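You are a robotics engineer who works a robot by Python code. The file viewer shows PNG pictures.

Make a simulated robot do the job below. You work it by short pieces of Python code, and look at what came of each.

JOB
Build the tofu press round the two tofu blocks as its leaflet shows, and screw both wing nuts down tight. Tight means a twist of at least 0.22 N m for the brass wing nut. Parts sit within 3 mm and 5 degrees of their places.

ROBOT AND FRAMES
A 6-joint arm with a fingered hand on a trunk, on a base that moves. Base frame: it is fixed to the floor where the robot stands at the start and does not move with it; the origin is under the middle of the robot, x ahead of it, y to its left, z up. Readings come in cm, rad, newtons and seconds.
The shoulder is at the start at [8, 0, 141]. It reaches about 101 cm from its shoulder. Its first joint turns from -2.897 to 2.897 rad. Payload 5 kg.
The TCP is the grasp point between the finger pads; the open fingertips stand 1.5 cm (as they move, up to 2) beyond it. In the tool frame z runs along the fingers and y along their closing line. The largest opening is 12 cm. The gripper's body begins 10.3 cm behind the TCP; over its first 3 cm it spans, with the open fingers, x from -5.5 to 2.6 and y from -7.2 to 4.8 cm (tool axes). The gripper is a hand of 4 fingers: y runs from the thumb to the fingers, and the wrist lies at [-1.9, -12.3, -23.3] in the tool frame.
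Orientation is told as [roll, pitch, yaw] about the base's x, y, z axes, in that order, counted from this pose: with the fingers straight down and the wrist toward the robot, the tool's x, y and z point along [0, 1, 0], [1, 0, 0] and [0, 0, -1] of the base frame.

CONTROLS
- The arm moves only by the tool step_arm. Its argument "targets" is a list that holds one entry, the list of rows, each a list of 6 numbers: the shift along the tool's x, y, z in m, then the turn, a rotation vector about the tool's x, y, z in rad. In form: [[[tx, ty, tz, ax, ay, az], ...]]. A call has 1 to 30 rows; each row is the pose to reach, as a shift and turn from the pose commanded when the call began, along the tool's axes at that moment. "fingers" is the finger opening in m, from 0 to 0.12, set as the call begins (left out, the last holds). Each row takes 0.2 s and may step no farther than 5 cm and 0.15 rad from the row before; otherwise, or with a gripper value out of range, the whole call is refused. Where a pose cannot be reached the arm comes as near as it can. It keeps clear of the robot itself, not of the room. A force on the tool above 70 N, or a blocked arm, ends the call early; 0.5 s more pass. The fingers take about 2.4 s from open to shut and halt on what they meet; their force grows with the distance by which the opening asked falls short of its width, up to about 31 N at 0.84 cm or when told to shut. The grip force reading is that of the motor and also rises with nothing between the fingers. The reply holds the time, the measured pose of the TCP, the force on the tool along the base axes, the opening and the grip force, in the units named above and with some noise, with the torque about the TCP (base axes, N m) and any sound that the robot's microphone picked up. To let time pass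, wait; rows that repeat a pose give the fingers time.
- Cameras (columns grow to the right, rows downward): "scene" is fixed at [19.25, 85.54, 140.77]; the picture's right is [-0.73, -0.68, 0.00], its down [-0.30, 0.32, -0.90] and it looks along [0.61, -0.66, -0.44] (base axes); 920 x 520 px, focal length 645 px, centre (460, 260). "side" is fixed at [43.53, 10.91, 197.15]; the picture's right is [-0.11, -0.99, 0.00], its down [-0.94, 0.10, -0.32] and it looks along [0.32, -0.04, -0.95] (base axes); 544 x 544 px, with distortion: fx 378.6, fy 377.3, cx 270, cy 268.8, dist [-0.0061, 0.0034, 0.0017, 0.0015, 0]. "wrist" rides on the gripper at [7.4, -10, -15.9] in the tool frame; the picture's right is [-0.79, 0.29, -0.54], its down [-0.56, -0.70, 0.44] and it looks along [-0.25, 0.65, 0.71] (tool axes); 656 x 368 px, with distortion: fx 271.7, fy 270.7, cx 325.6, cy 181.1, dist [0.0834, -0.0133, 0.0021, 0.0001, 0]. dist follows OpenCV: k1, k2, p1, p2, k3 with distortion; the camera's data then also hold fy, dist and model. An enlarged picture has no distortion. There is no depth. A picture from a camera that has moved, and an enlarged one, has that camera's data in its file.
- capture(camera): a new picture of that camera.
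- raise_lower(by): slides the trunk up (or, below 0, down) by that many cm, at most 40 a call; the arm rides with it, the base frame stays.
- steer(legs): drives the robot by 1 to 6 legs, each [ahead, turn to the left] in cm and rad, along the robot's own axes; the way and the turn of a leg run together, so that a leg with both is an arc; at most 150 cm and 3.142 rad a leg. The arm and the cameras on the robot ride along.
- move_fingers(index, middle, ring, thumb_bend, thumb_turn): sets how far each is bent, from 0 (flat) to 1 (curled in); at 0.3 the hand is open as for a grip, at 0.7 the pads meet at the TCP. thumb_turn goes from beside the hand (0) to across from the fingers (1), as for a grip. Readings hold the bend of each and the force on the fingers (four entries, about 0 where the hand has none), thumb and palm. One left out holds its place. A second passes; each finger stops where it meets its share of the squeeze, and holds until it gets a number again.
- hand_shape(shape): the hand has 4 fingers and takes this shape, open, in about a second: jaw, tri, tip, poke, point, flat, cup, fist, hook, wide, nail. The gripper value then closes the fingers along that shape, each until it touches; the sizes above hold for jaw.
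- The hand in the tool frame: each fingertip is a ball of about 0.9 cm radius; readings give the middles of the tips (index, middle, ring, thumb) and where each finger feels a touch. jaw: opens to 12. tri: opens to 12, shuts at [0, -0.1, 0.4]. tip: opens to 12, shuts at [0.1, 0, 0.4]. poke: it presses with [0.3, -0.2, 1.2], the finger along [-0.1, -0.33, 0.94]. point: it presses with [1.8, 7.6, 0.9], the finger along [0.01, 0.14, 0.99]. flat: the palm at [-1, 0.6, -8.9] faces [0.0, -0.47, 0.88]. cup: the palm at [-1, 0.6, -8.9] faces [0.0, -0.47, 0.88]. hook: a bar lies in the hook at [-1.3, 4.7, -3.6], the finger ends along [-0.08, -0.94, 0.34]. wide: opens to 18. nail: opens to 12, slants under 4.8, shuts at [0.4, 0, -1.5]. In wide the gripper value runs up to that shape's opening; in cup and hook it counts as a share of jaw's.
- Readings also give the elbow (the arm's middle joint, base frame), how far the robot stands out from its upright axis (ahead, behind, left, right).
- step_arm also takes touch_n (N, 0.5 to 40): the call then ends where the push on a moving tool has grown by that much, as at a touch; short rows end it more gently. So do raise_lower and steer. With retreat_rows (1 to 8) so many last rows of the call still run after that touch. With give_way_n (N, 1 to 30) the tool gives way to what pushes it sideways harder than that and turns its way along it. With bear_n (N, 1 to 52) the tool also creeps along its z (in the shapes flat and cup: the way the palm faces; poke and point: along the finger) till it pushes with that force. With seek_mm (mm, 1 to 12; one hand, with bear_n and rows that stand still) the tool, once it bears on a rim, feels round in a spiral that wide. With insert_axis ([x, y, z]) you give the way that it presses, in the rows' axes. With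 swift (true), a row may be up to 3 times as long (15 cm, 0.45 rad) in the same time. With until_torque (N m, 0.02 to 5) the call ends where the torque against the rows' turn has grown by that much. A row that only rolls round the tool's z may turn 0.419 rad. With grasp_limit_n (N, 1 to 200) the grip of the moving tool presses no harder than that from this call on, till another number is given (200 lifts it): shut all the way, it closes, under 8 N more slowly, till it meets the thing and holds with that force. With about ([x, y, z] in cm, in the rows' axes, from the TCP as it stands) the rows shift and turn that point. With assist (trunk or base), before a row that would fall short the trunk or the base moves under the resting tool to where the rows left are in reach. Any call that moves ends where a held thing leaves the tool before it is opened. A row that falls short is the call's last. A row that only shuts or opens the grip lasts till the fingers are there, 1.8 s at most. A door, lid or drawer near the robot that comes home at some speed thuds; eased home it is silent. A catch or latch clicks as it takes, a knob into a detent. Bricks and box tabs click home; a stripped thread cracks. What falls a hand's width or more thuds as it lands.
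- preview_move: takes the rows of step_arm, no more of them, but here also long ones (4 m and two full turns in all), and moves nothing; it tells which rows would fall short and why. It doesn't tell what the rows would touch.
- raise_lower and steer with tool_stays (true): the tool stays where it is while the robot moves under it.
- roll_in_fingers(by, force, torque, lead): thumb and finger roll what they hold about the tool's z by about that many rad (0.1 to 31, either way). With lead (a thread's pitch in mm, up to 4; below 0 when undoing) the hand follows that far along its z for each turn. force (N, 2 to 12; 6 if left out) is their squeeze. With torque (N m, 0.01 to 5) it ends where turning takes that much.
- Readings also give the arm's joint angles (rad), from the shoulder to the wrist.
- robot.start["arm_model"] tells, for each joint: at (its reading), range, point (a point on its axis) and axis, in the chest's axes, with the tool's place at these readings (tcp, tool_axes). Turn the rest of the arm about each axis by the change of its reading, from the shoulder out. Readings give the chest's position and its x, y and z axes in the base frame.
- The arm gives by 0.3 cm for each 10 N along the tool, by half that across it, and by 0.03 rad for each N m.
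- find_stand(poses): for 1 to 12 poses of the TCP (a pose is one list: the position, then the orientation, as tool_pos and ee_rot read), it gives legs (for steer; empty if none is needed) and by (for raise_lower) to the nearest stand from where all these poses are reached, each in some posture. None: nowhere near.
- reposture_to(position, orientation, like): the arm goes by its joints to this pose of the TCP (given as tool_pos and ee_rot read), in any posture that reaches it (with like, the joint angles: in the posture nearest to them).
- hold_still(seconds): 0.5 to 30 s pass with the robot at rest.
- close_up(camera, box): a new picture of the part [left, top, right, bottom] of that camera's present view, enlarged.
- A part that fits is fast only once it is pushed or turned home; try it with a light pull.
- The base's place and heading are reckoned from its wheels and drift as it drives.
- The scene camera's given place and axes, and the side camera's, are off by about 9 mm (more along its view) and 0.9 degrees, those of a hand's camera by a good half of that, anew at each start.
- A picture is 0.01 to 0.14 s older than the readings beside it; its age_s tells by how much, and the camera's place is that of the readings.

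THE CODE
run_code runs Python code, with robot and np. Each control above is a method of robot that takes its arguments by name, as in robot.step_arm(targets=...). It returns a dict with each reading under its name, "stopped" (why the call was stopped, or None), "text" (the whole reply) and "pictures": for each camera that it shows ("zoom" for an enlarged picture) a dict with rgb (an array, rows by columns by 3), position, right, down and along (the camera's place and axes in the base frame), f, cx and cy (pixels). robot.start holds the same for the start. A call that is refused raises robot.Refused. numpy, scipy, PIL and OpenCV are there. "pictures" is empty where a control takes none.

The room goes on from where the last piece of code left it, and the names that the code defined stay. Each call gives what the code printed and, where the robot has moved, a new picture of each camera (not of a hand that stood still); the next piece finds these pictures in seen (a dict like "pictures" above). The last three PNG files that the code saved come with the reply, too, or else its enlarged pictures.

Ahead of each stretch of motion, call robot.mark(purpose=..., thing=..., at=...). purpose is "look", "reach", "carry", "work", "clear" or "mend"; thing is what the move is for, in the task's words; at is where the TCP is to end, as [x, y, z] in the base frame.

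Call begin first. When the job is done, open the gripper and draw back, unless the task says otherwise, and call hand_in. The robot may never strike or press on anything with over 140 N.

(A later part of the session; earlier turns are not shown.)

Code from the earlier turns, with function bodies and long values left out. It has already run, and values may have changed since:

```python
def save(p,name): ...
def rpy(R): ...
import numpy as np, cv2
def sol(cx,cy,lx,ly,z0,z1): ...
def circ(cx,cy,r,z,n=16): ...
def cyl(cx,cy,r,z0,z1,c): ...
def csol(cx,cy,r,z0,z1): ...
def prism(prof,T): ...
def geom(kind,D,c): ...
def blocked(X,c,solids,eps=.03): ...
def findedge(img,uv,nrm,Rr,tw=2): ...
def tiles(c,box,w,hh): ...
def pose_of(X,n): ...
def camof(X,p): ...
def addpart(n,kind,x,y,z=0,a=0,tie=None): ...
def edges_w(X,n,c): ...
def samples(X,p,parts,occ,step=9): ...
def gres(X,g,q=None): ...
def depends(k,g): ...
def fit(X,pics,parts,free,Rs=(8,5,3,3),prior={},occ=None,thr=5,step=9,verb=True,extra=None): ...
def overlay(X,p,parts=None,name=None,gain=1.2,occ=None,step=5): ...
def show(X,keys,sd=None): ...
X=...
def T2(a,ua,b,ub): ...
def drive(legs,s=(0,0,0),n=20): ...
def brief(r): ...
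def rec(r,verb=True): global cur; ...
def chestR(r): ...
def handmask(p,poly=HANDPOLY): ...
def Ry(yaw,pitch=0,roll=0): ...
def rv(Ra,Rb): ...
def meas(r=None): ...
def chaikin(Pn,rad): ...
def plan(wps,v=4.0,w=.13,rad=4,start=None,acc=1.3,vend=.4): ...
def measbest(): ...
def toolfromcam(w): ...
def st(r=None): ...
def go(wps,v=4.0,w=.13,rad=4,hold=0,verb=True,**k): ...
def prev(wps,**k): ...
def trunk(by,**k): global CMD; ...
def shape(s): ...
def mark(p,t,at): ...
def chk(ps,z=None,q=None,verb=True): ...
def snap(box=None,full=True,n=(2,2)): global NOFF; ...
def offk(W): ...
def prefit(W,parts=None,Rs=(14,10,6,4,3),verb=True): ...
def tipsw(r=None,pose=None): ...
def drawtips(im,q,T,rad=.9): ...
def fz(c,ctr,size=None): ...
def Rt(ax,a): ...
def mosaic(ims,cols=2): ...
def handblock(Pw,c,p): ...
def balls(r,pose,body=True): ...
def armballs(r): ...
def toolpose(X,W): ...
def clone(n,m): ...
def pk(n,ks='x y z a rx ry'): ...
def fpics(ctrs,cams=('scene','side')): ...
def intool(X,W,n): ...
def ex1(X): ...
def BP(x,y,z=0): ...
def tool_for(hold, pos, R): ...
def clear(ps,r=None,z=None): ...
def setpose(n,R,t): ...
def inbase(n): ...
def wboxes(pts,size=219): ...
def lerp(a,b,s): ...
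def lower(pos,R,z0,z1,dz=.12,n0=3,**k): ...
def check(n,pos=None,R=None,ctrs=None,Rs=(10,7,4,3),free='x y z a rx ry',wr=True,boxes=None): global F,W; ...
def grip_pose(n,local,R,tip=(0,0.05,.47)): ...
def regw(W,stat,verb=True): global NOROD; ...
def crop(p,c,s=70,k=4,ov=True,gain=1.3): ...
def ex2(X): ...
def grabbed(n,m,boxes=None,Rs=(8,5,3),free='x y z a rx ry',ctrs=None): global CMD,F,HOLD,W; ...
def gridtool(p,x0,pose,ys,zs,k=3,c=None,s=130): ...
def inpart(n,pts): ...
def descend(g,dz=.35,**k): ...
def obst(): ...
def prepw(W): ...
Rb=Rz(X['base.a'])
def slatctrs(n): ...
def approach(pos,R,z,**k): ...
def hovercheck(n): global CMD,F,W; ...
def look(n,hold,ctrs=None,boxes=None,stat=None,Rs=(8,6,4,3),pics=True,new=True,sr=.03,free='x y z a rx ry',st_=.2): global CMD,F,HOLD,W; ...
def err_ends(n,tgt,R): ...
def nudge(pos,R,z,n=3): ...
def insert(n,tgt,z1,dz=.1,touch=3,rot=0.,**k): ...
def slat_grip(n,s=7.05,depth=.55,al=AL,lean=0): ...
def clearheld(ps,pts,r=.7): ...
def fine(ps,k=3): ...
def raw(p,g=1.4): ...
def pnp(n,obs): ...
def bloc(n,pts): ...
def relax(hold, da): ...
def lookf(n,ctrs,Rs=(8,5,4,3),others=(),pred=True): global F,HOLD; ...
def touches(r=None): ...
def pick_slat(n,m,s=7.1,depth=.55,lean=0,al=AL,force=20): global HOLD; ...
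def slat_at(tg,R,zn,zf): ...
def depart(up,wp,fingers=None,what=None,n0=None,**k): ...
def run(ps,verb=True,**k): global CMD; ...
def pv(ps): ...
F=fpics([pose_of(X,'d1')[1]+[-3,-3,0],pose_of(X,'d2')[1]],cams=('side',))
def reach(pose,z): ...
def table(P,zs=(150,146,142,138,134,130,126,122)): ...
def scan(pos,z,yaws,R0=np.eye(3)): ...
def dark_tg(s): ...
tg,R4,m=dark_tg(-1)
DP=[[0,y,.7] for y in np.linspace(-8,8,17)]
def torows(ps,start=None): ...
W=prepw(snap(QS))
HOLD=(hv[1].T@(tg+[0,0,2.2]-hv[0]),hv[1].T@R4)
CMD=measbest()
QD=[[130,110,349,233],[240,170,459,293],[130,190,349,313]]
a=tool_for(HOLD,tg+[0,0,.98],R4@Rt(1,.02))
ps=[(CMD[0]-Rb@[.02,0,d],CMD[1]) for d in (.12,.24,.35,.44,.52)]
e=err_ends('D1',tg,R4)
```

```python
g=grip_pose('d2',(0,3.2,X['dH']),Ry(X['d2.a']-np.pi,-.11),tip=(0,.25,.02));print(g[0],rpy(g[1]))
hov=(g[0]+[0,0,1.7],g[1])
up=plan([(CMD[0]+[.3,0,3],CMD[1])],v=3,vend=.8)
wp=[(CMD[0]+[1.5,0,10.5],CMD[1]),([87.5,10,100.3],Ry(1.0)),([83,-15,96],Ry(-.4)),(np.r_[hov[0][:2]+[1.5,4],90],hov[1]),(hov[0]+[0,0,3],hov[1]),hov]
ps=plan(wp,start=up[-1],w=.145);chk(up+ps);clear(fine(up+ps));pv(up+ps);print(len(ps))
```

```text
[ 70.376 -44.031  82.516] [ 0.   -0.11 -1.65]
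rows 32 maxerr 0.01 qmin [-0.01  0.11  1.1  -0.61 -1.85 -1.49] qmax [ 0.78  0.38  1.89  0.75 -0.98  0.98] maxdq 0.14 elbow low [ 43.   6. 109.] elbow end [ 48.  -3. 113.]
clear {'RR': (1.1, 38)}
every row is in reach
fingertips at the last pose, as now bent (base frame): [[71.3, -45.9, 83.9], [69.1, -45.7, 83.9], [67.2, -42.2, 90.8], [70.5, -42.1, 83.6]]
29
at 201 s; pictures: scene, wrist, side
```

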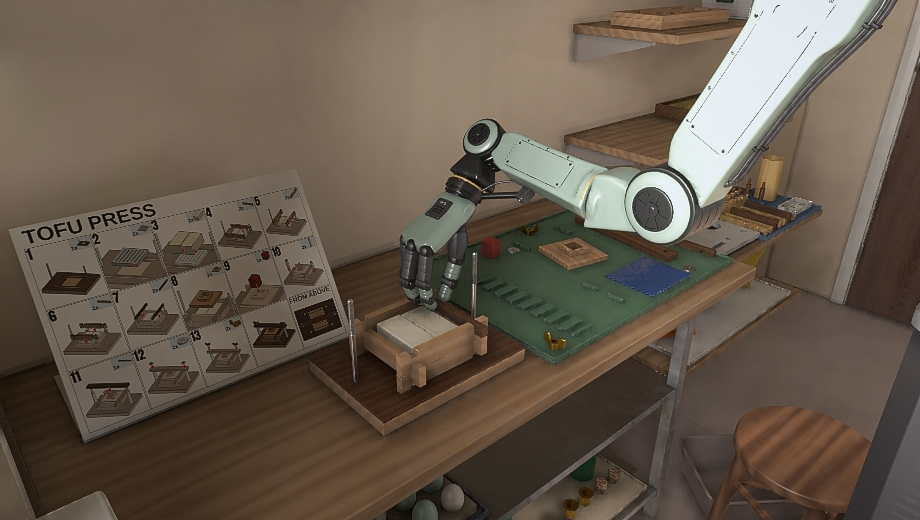

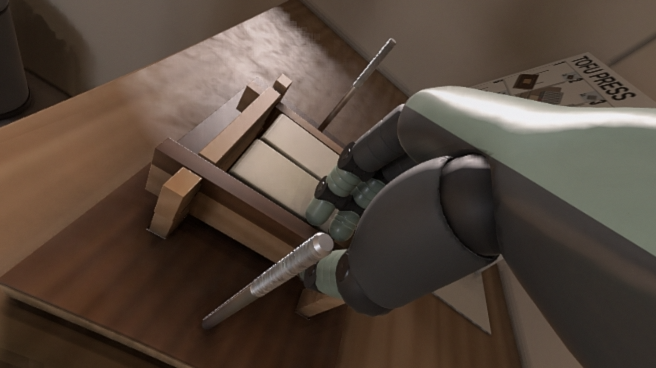

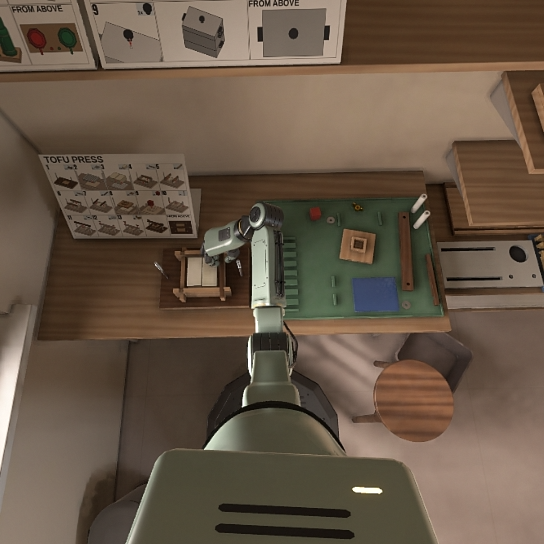

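```python
up=plan([(CMD[0]+[.1,0,3],CMD[1])],v=3,vend=.8);ps=plan(wp,start=up[-1],w=.145)
run(up,verb=False)
mark('reach','dark top slat',g[0])
run(ps)
hovercheck('d2')
save(overlay(X,F[0],step=10,gain=1.6),'a.png');save(overlay(X,F[1],step=10,gain=1.6),'b.png');save(mosaic([overlay(X,p,step=10) for p in W[1:]]),'c.png')
```

```text
stop None t 208.1 pos [70.37, -44.0, 84.15] rot [-0.007, -0.106, -1.645] F [-0.1, -0.8, 0.3] M [-0.01, -0.01, 0.0] w 1.75 grip 0.1 [0.0, 0.1, 0.0, 0.0, 0.0, 0.1] 
  tips [[1.13, 1.74, 0.52], [-1.05, 1.8, 0.45], [-3.37, -0.76, -6.55], [0.01, -1.91, 0.41]] q [0.784, 0.387, 0.0, 1.096, -0.606, -0.984, 0.969] trunk 149.0 ["joints allow a turn about the tool's z of: [0.873, -1.92]"]
n 591 med 0.3 inl 0.98
o54.0=-0.014  o54.1=-0.015  o54.2=0.017  o54.3=-0.001  o54.4=0.001  o54.5=0.003
n 465 med 0.38 inl 0.98
slat moved [ 0.016 -0.     0.   ] -0.002922807086018775
tool [ 70.357 -43.943  84.164] [-0.008 -0.108 -1.643] cmd [ 70.376 -44.031  84.216] [ 0.   -0.11 -1.65]
[[-1.449  2.1    2.843]
 [-1.521  4.279  2.936]
 [ 1.757  6.576  9.638]
 [ 2.181  3.255  2.569]]
at 208 s; pictures: scene, wrist, side, a.png, b.png, c.png
```

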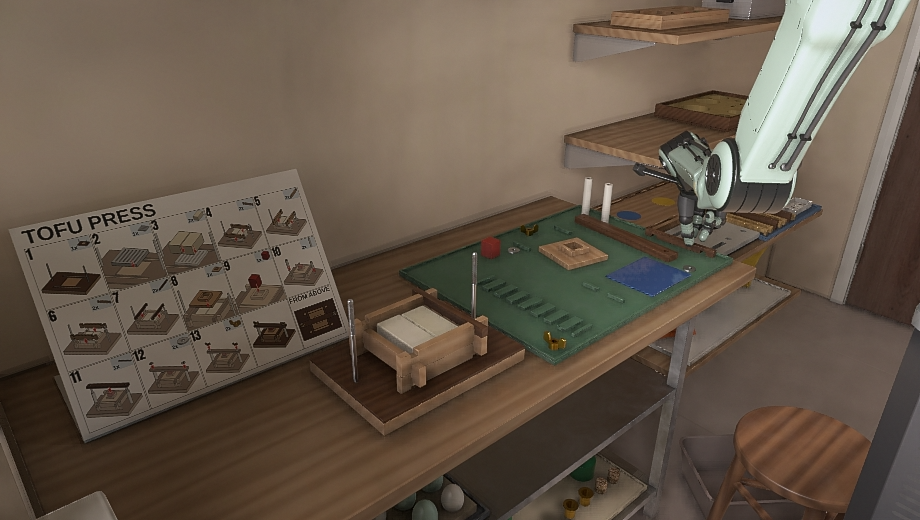

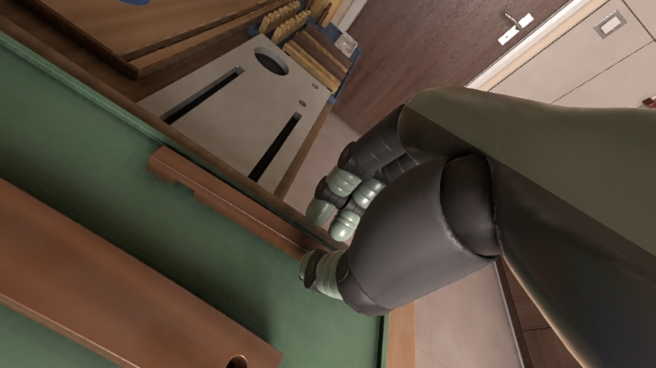

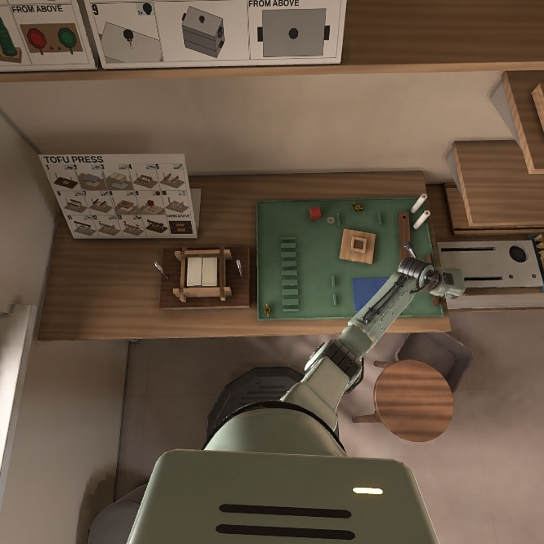

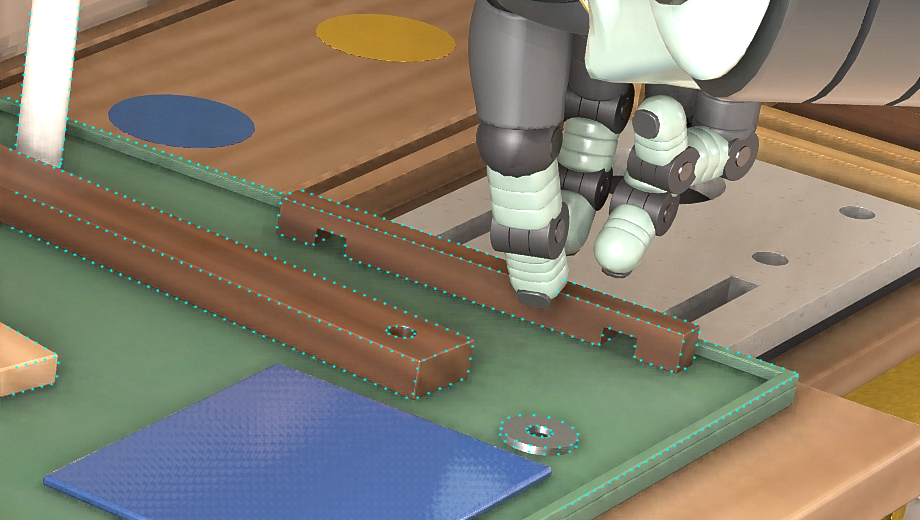

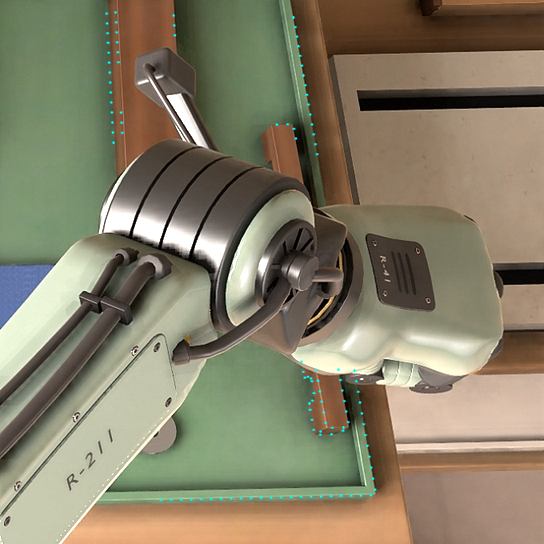

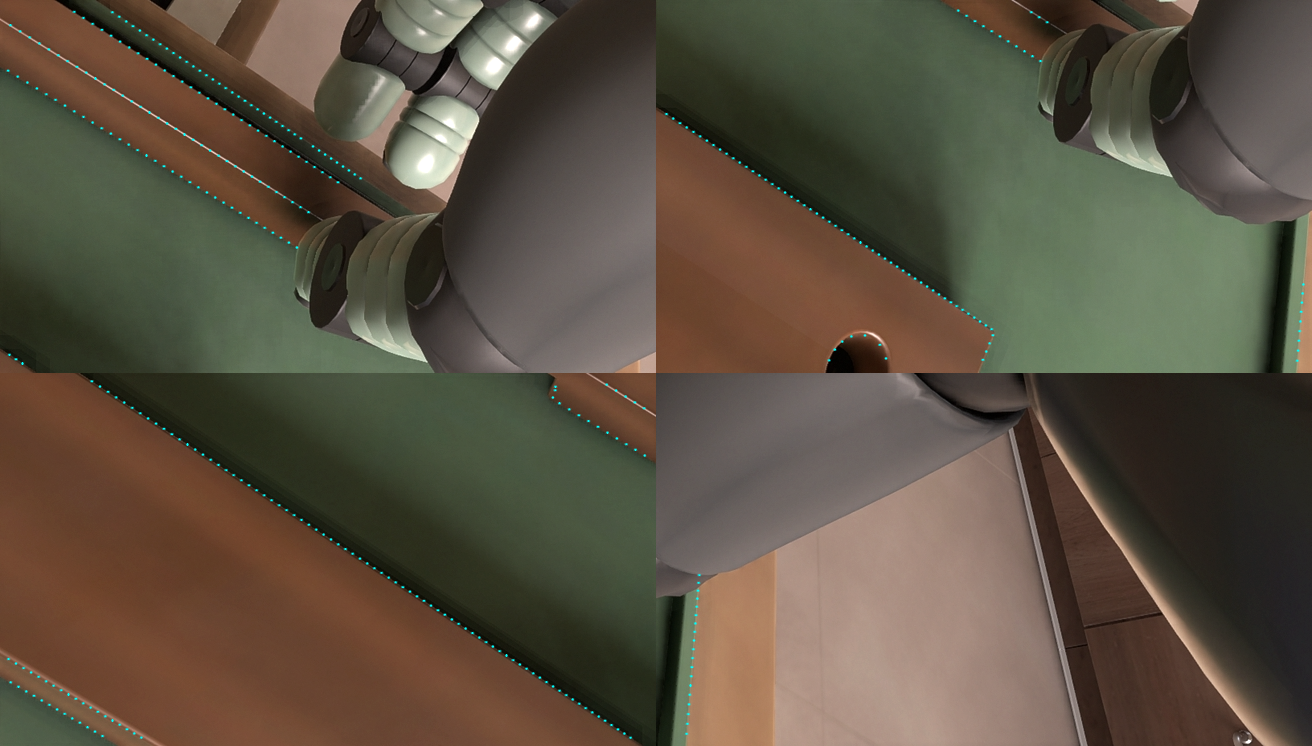

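```python
g=grip_pose('d2',(0,3.2,X['dH']),Ry(X['d2.a']-np.pi,-.11),tip=(0,.22,.04));print(g[0]-[0,0,X['zy']])
n=6;c0=CMD
ps=[(np.r_[lerp(c0,g,min(1,i/2))[0][:2],g[0][2]+d],lerp(c0,g,min(1,i/2))[1]) for i,d in zip(range(1,7),(1.2,.8,.45,.22,.08,0))]
r=run(ps,touch_n=3)
```

```text
[ 70.391 -44.049   1.557]
stop None t 209.5 pos [70.39, -44.15, 82.6] rot [-0.002, -0.111, -1.66] F [0.6, 0.1, 0.1] M [-0.06, 0.03, 0.01] w 1.76 grip 0.1 [0.1, 0.4, 0.0, 0.0, 0.0, 0.0] 
  tips [[1.13, 1.74, 0.52], [-1.05, 1.8, 0.45], [-3.37, -0.76, -6.55], [0.01, -1.91, 0.41]] q [0.78, 0.403, 0.0, 1.025, -0.639, -0.944, 1.031] trunk 149.0 ['touch: [-, [-1.58, 1.44, 1.55], -, -]', "joints allow a turn about the tool's z of: [0.698, -1.745]"]
at 210 s; pictures: scene, wrist, side
```

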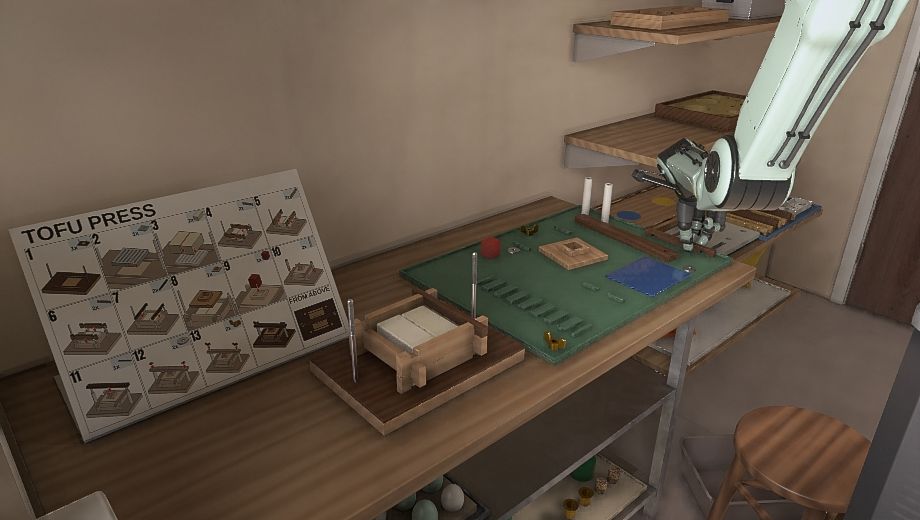

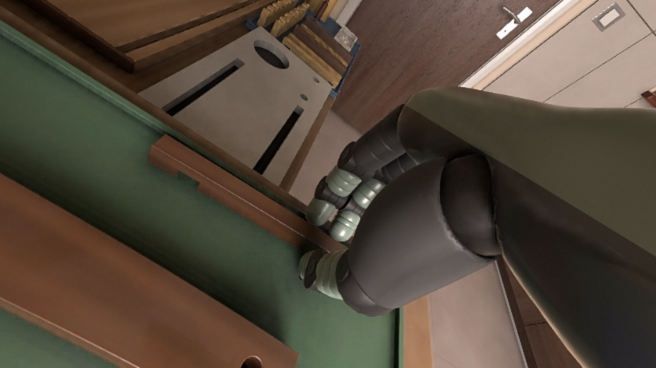

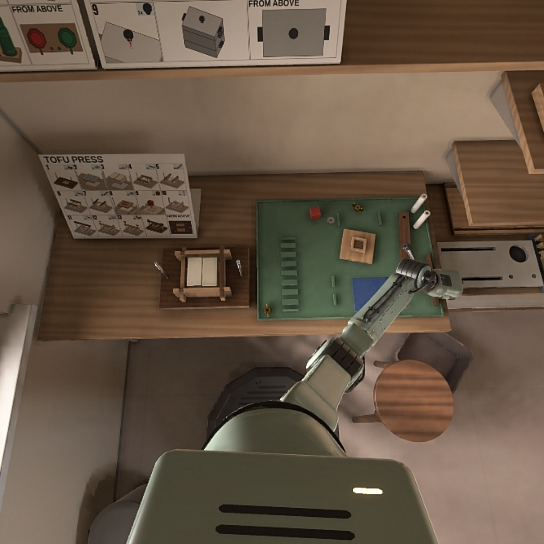

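```python
run([CMD]*2,fingers=0,grasp_limit_n=9)
grabbed('d2','D2',boxes=QD,ctrs=[pose_of(X,'d2')[1]+[-2,0,2]],Rs=(12,8,6,4,3))
print('touch in slat',inpart('D2',touches()@CMD[1].T+CMD[0]))
save(overlay(X,F[0],step=10,gain=1.6),'a.png');save(mosaic([overlay(X,p,step=10) for p in W[1:]]),'c.png')
```

```text
stop None t 211.0 pos [70.49, -44.1, 82.66] rot [-0.002, -0.113, -1.661] F [0.6, -1.0, 2.2] M [-0.06, -0.04, -0.05] w 0.65 grip 8.7 [6.7, 4.8, 0.0, 0.0, 8.9, 0.0] 
  tips [[1.06, 1.28, 0.43], [-1.1, 1.2, 0.52], [-3.34, -0.82, -7.28], [0.03, -1.38, 0.25]] q [0.78, 0.401, 0.0, 1.028, -0.639, -0.944, 1.031] trunk 149.0 ['mean force: [0.06, -0.55, 1.87]', 'touch: [[1.14, 0.91, 0.89], [-1.11, 0.52, 0.36], -, [-0.03, -0.6, 0.41]]', "joints allow a turn about the tool's z of: [0.698, -1.745]"]
n 133 med 0.1 inl 1.0
o55.0=0.022  o55.1=0.054  o55.2=0.022  o55.3=0.000  o55.4=-0.000  o55.5=0.000
n 743 med 0.15 inl 0.99
moved [-0.012 -0.012  0.047] -0.035 0.019 0.002 tool [ 70.355 -44.058  82.704] [-0.002 -0.111 -1.659] cmd [ 70.391 -44.049  82.539] [-0.    -0.11  -1.653]
hold [3.228 0.016 1.682]
touch in slat [[-0.842  2.067  0.897]
 [-0.449  4.33   1.368]
 [ 0.684  3.281  1.175]]
at 211 s; pictures: scene, wrist, side, a.png, c.png
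```

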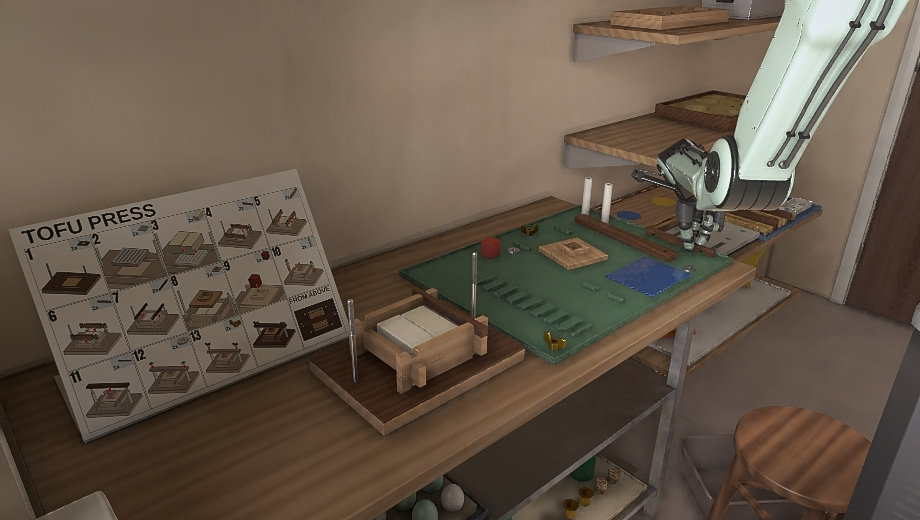

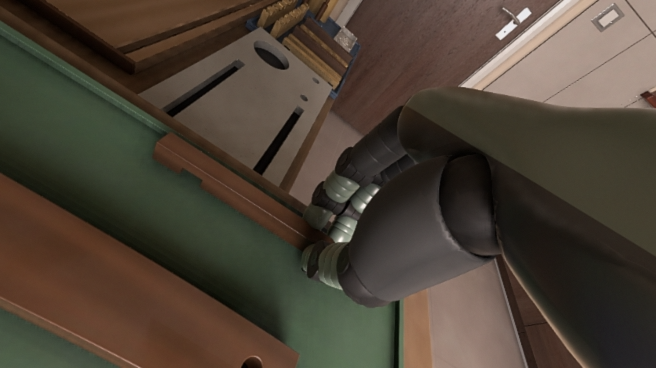

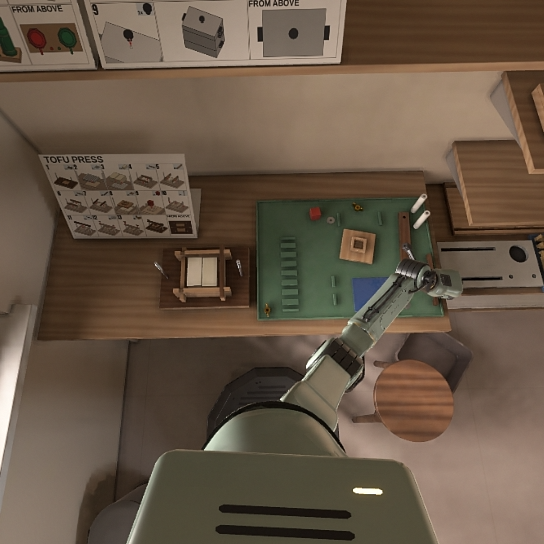

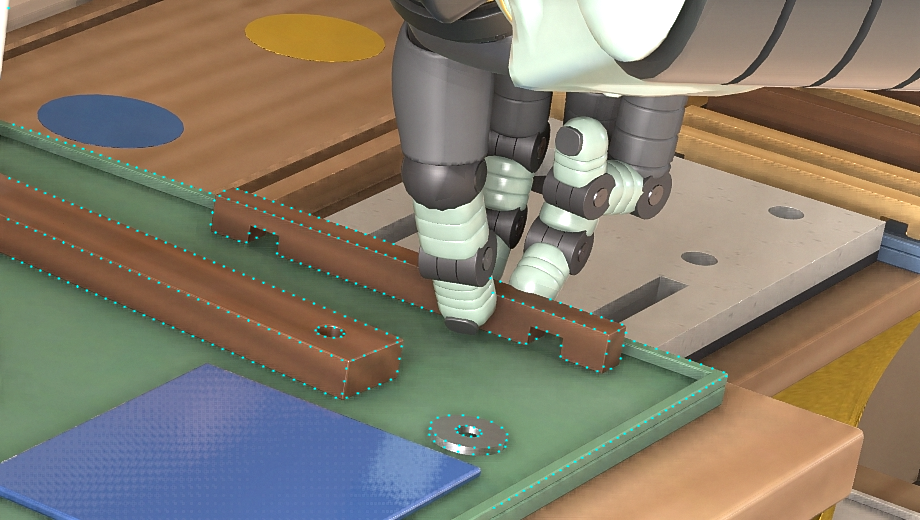

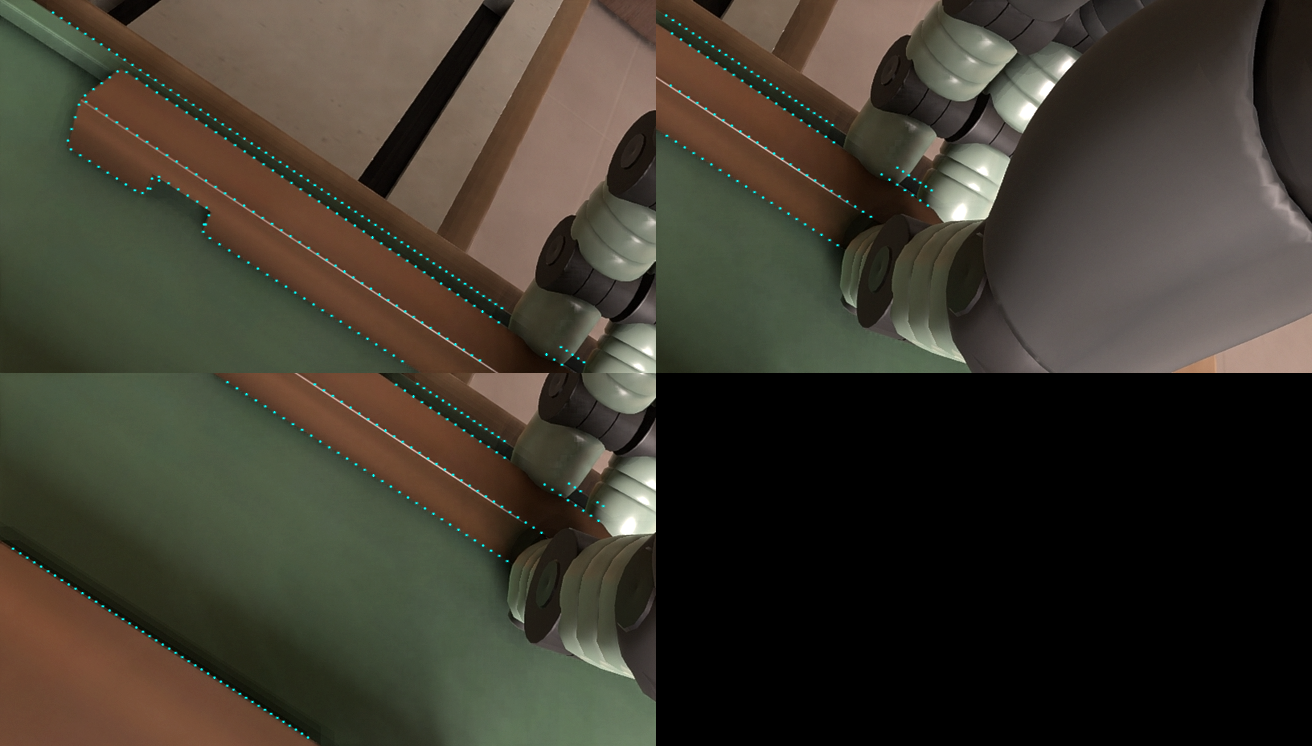

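```python
tg,R4,m=dark_tg(1);print(m)
fin=tool_for(HOLD,tg,R4);mark('carry','dark top slat',fin[0])
run([(CMD[0]+[0,0,d],CMD[1]) for d in(.2,.6,1.2)])
look('D2',HOLD,boxes=QD,ctrs=[pose_of(X,'D2')[1]+[-2,0,3]],Rs=(12,8,6,4,3),sr=.08)
print('touch in slat',inpart('D2',touches()@CMD[1].T+CMD[0]))
```

```text
[-0.071  6.059  5.546]
stop None t 212.1 pos [70.46, -44.15, 83.78] rot [-0.005, -0.11, -1.66] F [-0.5, -0.7, -0.4] M [0.01, 0.04, -0.01] w 0.65 grip 8.8 [4.6, 4.5, 0.0, 0.0, 9.1, 0.0] 
  tips [[1.06, 1.28, 0.43], [-1.2, 1.21, 0.51], [-3.29, -0.47, -7.84], [0.03, -1.38, 0.25]] q [0.782, 0.394, 0.0, 1.075, -0.621, -0.979, 1.0] trunk 148.99 ['touch: [[1.24, 0.55, 0.38], [-1.15, 0.47, 0.38], -, [0.01, -0.54, 0.43]]', "joints allow a turn about the tool's z of: [0.698, -1.92]"]
n 1041 med 0.16 inl 0.96
o56.0=0.047  o56.1=0.025  o56.2=0.133  o56.3=-0.000  o56.4=0.000  o56.5=0.001
tool [ 70.344 -44.037  83.864] [-0.003 -0.11  -1.661] cmd [ 70.355 -44.058  83.904] [-0.002 -0.111 -1.659]
hold shift [ 0.003 -0.033  0.06 ] [ 0.001 -0.008  0.006]
first [ -2.539 -72.572  -0.757] [ 0.007 -0.024  1.552]
in base [ -2.482 -72.627  -0.783] [ 0.006 -0.028  1.553] sd [0.02  0.022 0.015 0.003 0.005 0.002]
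fixed only: d [ 0.016 -0.033 -0.006] 0.0019 sd [0.022 0.041 0.02  0.004 0.016 0.003]
touch in slat [[-0.416  1.986  1.423]
 [-0.388  4.377  1.407]
 [ 0.63   3.238  1.22 ]]
at 212 s; pictures: scene, wrist, side, a.png, c.png
```

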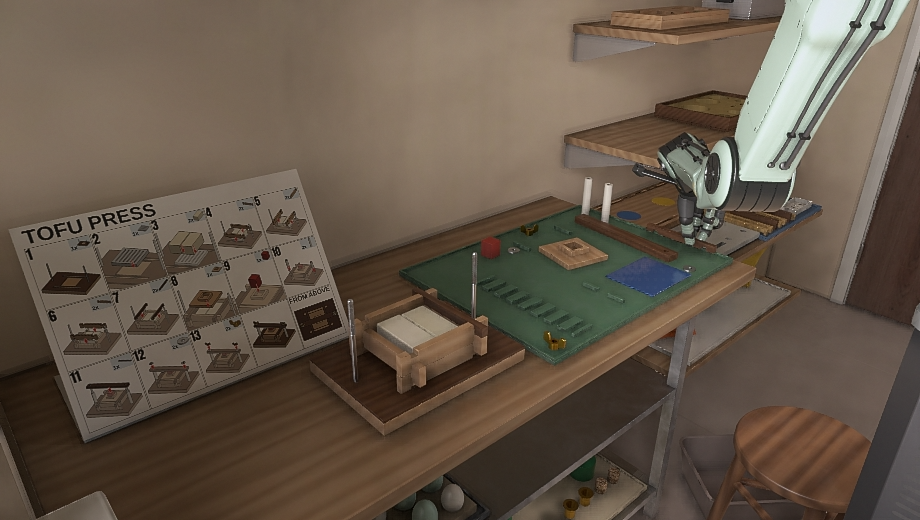

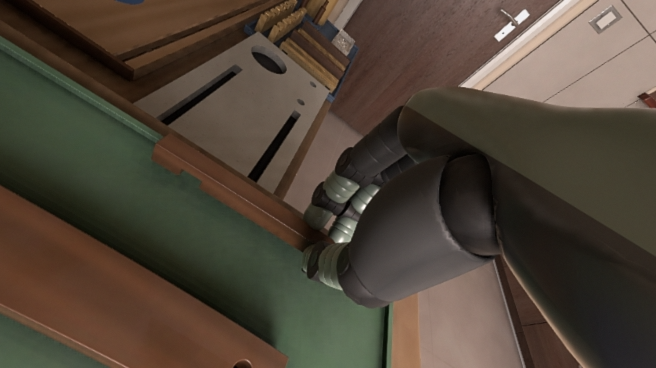

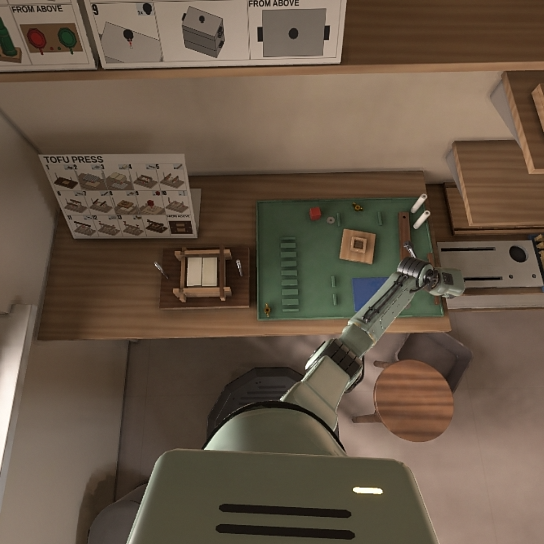

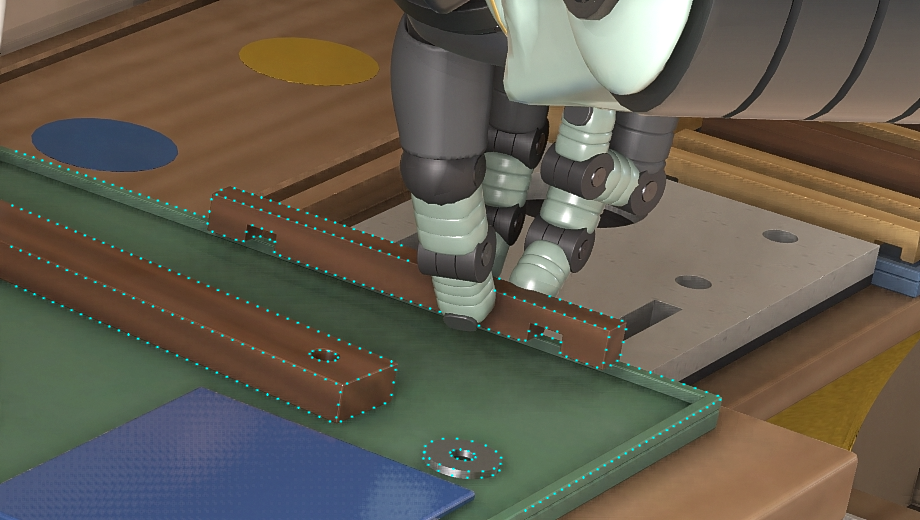

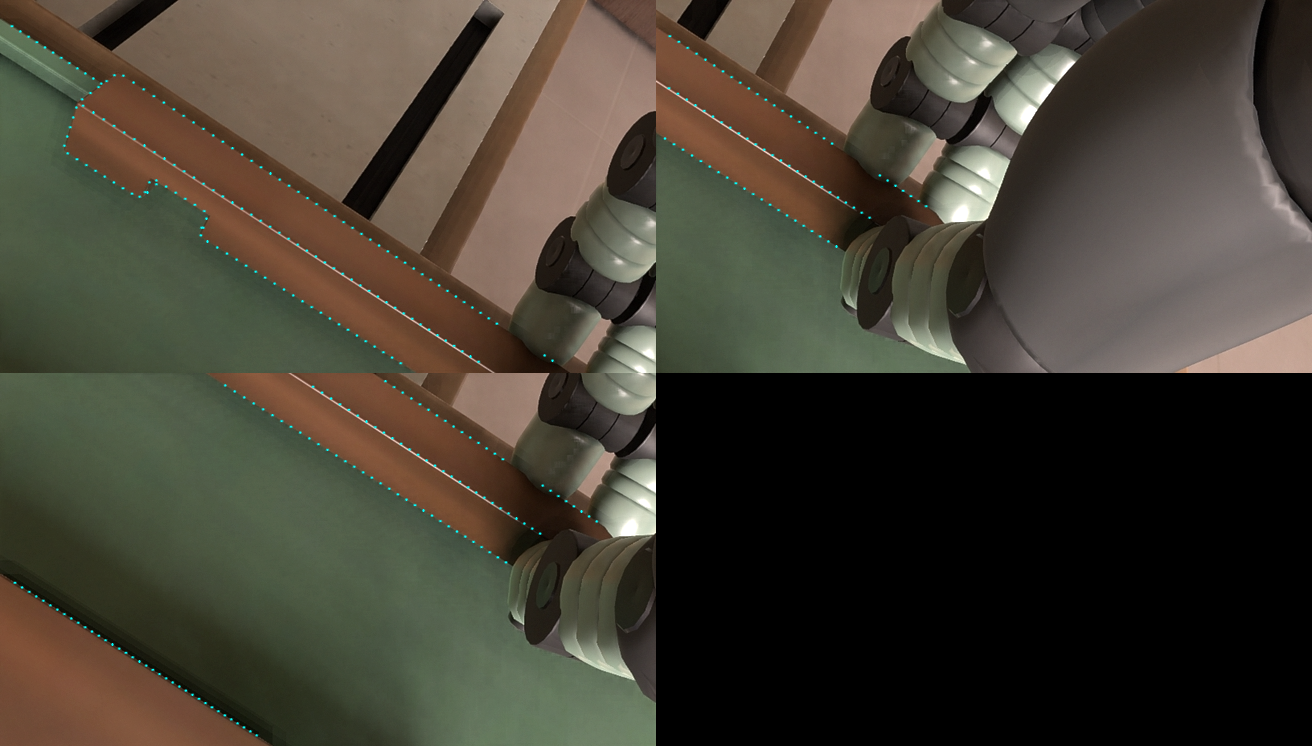

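```python
box=[130,110,239,171]
def wz(box):return robot.close_up(camera='wrist',box=box)['pictures']['zoom']['rgb']
b2=[260,190,369,251]
A0=wz(box);B0=wz(b2)
r=rec(robot.hold_still(seconds=2),False);st(r)
A1_=wz(box);B1_=wz(b2)
H1=HOLD
look('D2',HOLD,boxes=QD,ctrs=[pose_of(X,'D2')[1]+[-2,0,2]],Rs=(6,4,3),sr=.08,pics=0)
save(mosaic([np.clip(x*1.5,0,255).astype(np.uint8) for x in (A0,A1_,B0,B1_)]),'c.png')
```

```text
stop None t 214.1 pos [70.46, -44.16, 83.8] rot [-0.005, -0.11, -1.66] F [0.3, 0.2, 0.4] M [0.0, 0.01, -0.02] w 0.65 grip 9.1 [4.6, 4.4, 0.0, 0.0, 9.1, 0.0] 
  tips [[1.06, 1.28, 0.43], [-1.2, 1.21, 0.51], [-3.29, -0.47, -7.84], [0.03, -1.38, 0.25]] q [0.782, 0.394, 0.0, 1.075, -0.621, -0.977, 1.0] trunk 148.99 ['mean force: [0.07, -0.03, -0.38]', 'touch: [[1.19, 0.57, 0.34], [-1.09, 0.5, 0.36], -, [0.02, -0.62, 0.47]]']
n 1032 med 0.15 inl 0.97
o57.0=0.037  o57.1=0.024  o57.2=0.133  o57.3=-0.000  o57.4=0.000  o57.5=0.002
tool [ 70.34  -44.045  83.886] [-0.003 -0.111 -1.661] cmd [ 70.344 -44.037  83.864] [-0.003 -0.11  -1.661]
hold shift [-0.001  0.001  0.001] [ 0. -0. -0.]
first [ -2.538 -72.577  -0.732] [ 0.007 -0.023  1.552]
in base [ -2.487 -72.637  -0.76 ] [ 0.006 -0.028  1.553] sd [0.02  0.022 0.015 0.003 0.005 0.002]
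fixed only: d [ 0.015 -0.03  -0.006] 0.0016 sd [0.022 0.04  0.02  0.004 0.016 0.003]
at 214 s; pictures: scene, wrist, side, c.png
```

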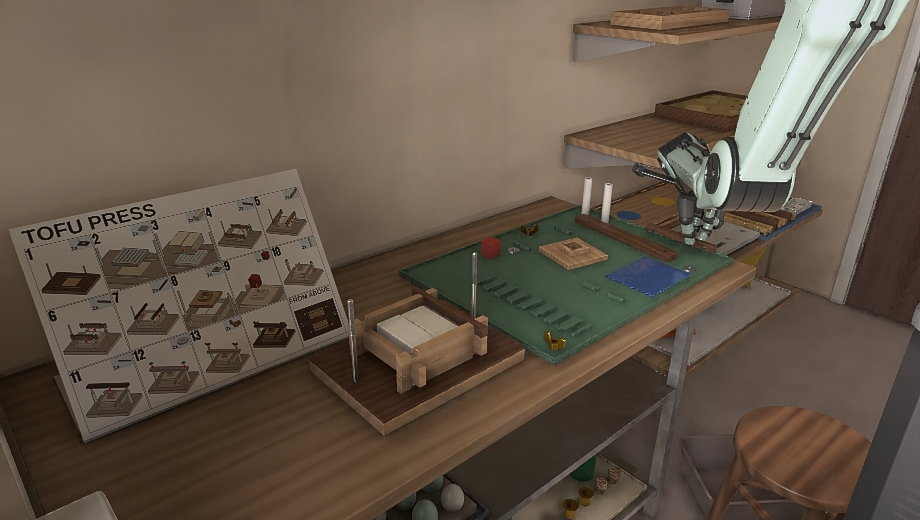

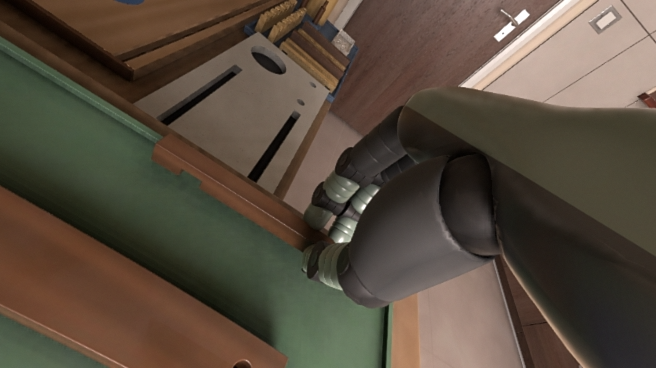

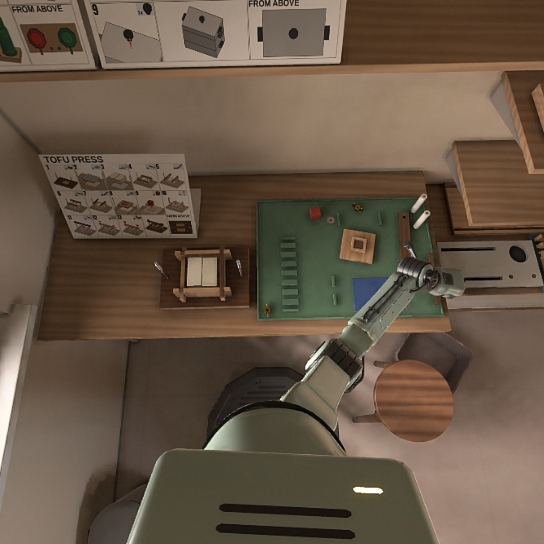

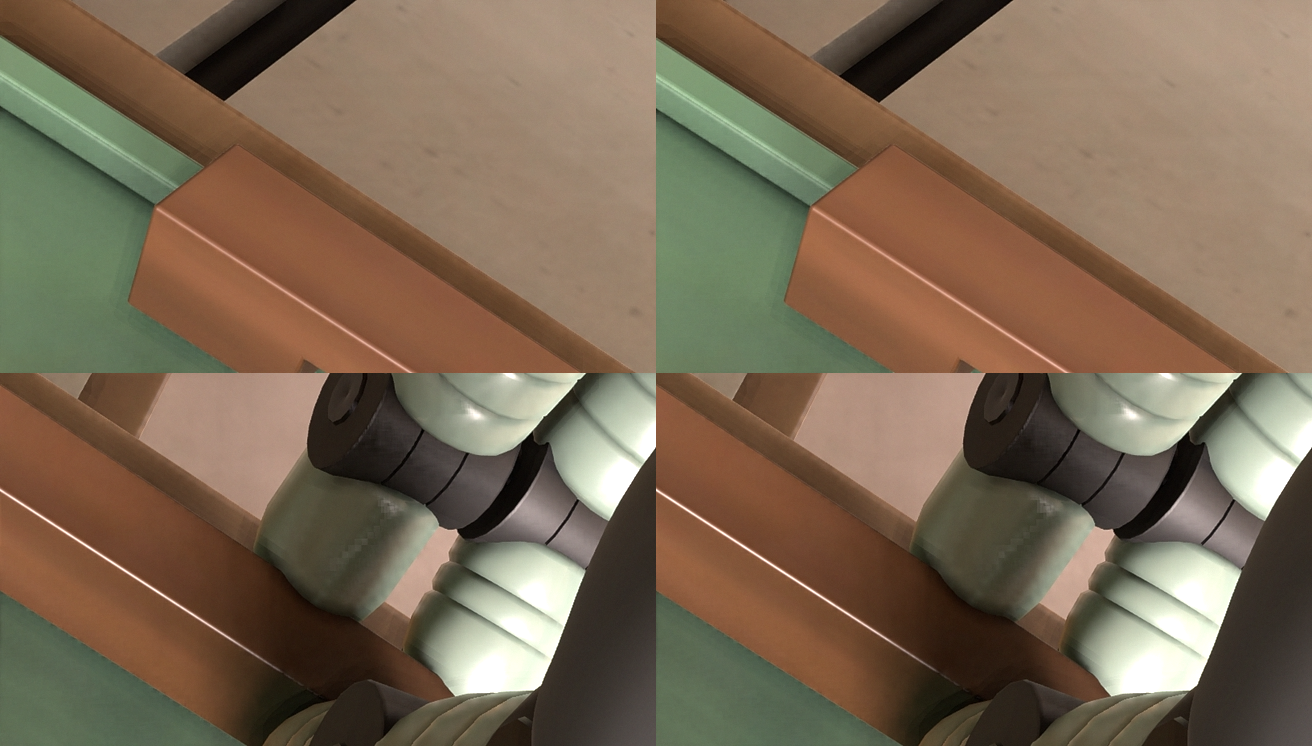

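```python
hv=tool_for(HOLD,tg+[0,0,2.0],R4);fin=tool_for(HOLD,tg,R4);print(hv[0],rpy(hv[1]))
wp=[(CMD[0]+[1,3,6],CMD[1]),([83,-17,95.5],Ry(-.5,-.12)),([88,6,100.3],Ry(.9,-.12)),([87.3,21,100.6],hv[1]),(np.r_[hv[0][:2]+[.3,-.5],98],hv[1]),(hv[0]+[.1,0,3],hv[1]),hv]
ps=plan(wp,w=.14);chk(ps);clear(fine(ps));clearheld(fine(ps),DP,r=.9);pv(ps);clear([fin])
for p,R in ps[-14:]: print(p.round(1),np.round(rpy(R),2))
```

```text
[86.577 33.196 91.027] [ 0.002 -0.138  1.513]
rows 33 maxerr 0.0 qmin [-0.22  0.06  1.15 -0.61 -1.85 -1.35] qmax [ 0.77  0.38  1.9   0.82 -1.03  0.98] maxdq 0.15 elbow low [ 42.   8. 109.] elbow end [ 54.  13. 112.]
clear {'RR': (5.1, 0), 'RL': (1.8, 4)}
held clear {'RR': 1.7, 'RL': 4.5}
every row is in reach
fingertips at the last pose, as now bent (base frame): [[85.3, 34.6, 90.6], [87.6, 34.4, 90.6], [89.5, 31.5, 98.6], [86.3, 31.9, 90.4]]
clear {'RL': (1.9, 4)}
[87.3  3.  99.7] [ 0.   -0.12  0.71]
[ 87.7   5.4 100. ] [ 0.   -0.12  0.85]
[ 87.8   8.2 100.3] [ 0.   -0.12  0.99]
[ 87.7  11.4 100.4] [ 0.   -0.13  1.12]
[ 87.6  14.7 100.5] [ 0.   -0.13  1.26]
[ 87.4  18.1 100.5] [ 0.   -0.13  1.39]
[ 87.3  22.  100.2] [ 0.   -0.14  1.49]
[87.1 25.8 99.5] [ 0.   -0.14  1.51]
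[87.  29.6 98.7] [ 0.   -0.14  1.51]
[86.8 32.5 97.1] [ 0.   -0.14  1.51]
[86.7 33.1 94.6] [ 0.   -0.14  1.51]
[86.6 33.2 92.7] [ 0.   -0.14  1.51]
[86.6 33.2 91.5] [ 0.   -0.14  1.51]
[86.6 33.2 91. ] [ 0.   -0.14  1.51]
at 214 s; pictures: scene, wrist, side
```

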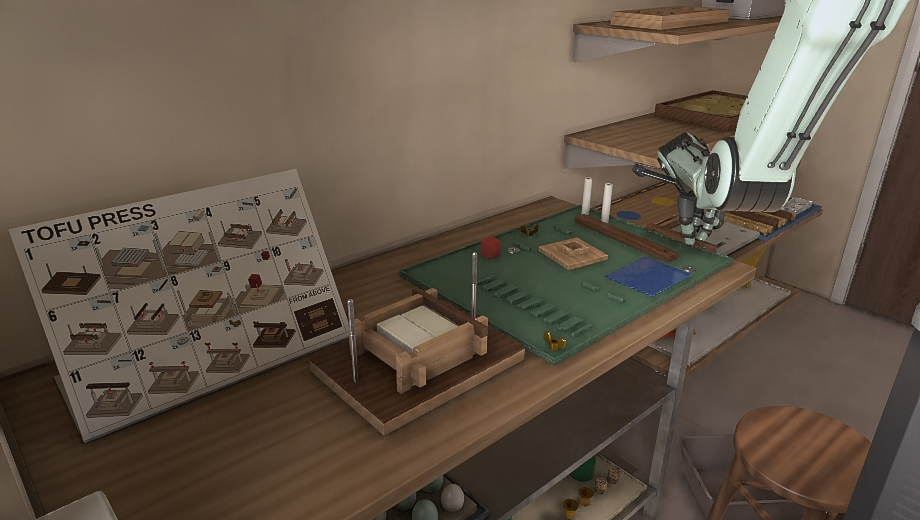

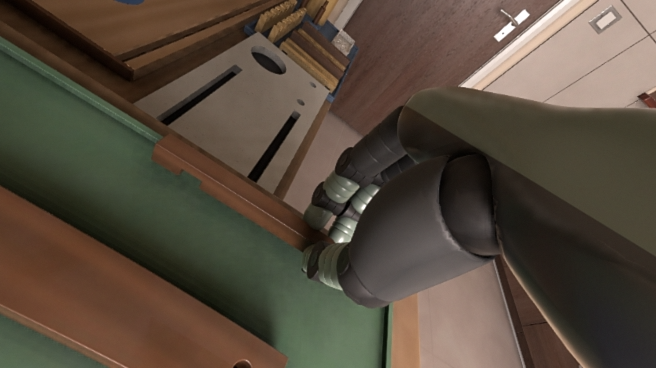

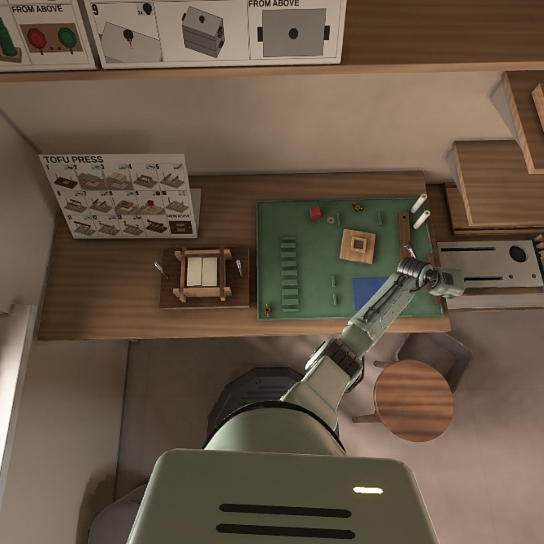

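```python
hv=tool_for(HOLD,tg+[0,0,2.6],R4)
wp=[(CMD[0]+[1,3,5],CMD[1]),([83,-17,95.5],Ry(-.5,-.12)),([88,6,100.5],Ry(.8,-.12)),([87.3,22,100.8],Ry(1.4,-.13)),(np.r_[hv[0][:2]+[.3,-.5],98],hv[1]),hv]
ps=plan(wp,w=.145,v=4.3);print(len(ps));clear(fine(ps));clearheld(fine(ps),DP,r=.9)
t=pv(ps)
if 'every row' in t and len(ps)<=30:
    run(ps)
    look('D2',HOLD,boxes=QD,ctrs=[BP(-5,6.1,7),BP(5,6.1,7)],Rs=(14,10,6,4,3),sr=.06)
    print(err_ends('D2',tg,R4))
```

```text
30
clear {'RR': (5.1, 30), 'RL': (1.8, 4)}
held clear {'RR': 1.8, 'RL': 4.5}
every row is in reach
fingertips at the last pose, as now bent (base frame): [[85.3, 34.6, 91.2], [87.6, 34.4, 91.2], [89.5, 31.5, 99.2], [86.3, 31.9, 91.0]]
stop None t 220.4 pos [86.3, 33.39, 91.46] rot [-0.003, -0.141, 1.517] F [-0.5, -0.2, -0.9] M [-0.02, 0.01, -0.01] w 0.65 grip 9.4 [4.4, 4.6, 0.0, 0.1, 9.1, 0.0] 
  tips [[1.19, 1.09, 0.43], [-1.06, 1.29, 0.5], [-3.29, -0.47, -7.84], [-0.06, -1.55, 0.4]] q [-0.225, 0.339, 0.0, 1.375, 0.771, -1.545, -1.346] trunk 148.99 ['touch: [[1.21, 0.49, 0.36], [-1.12, 0.53, 0.39], -, [0.0, -0.68, 0.42]]', "joints allow a turn about the tool's z of: [3.142, -1.745]"]
n 5094 med 0.35 inl 0.92
o58.0=0.140  o58.1=0.097  o58.2=-0.045  o58.3=0.001  o58.4=0.001  o58.5=0.001
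tool [86.354 33.276 91.566] [-0.001 -0.141  1.517] cmd [86.577 33.196 91.627] [ 0.002 -0.138  1.513]
hold shift [-0.013 -0.081 -0.172] [-0.011  0.124  0.03 ]
first [-0.277  6.004  7.089] [-0.007  0.125 -1.522]
in base [-0.278  6.006  7.091] [-0.006  0.126 -1.522] sd [0.009 0.008 0.007 0.001 0.006 0.001]
fixed only: d [-0.027  0.033  0.024] 0.0002 sd [0.022 0.016 0.013 0.003 0.008 0.002]
[array([-0.191, -0.212,  2.643]), array([ 0.292, -0.204,  2.733])]
at 220 s; pictures: scene, wrist, side, a.png, c.png
```

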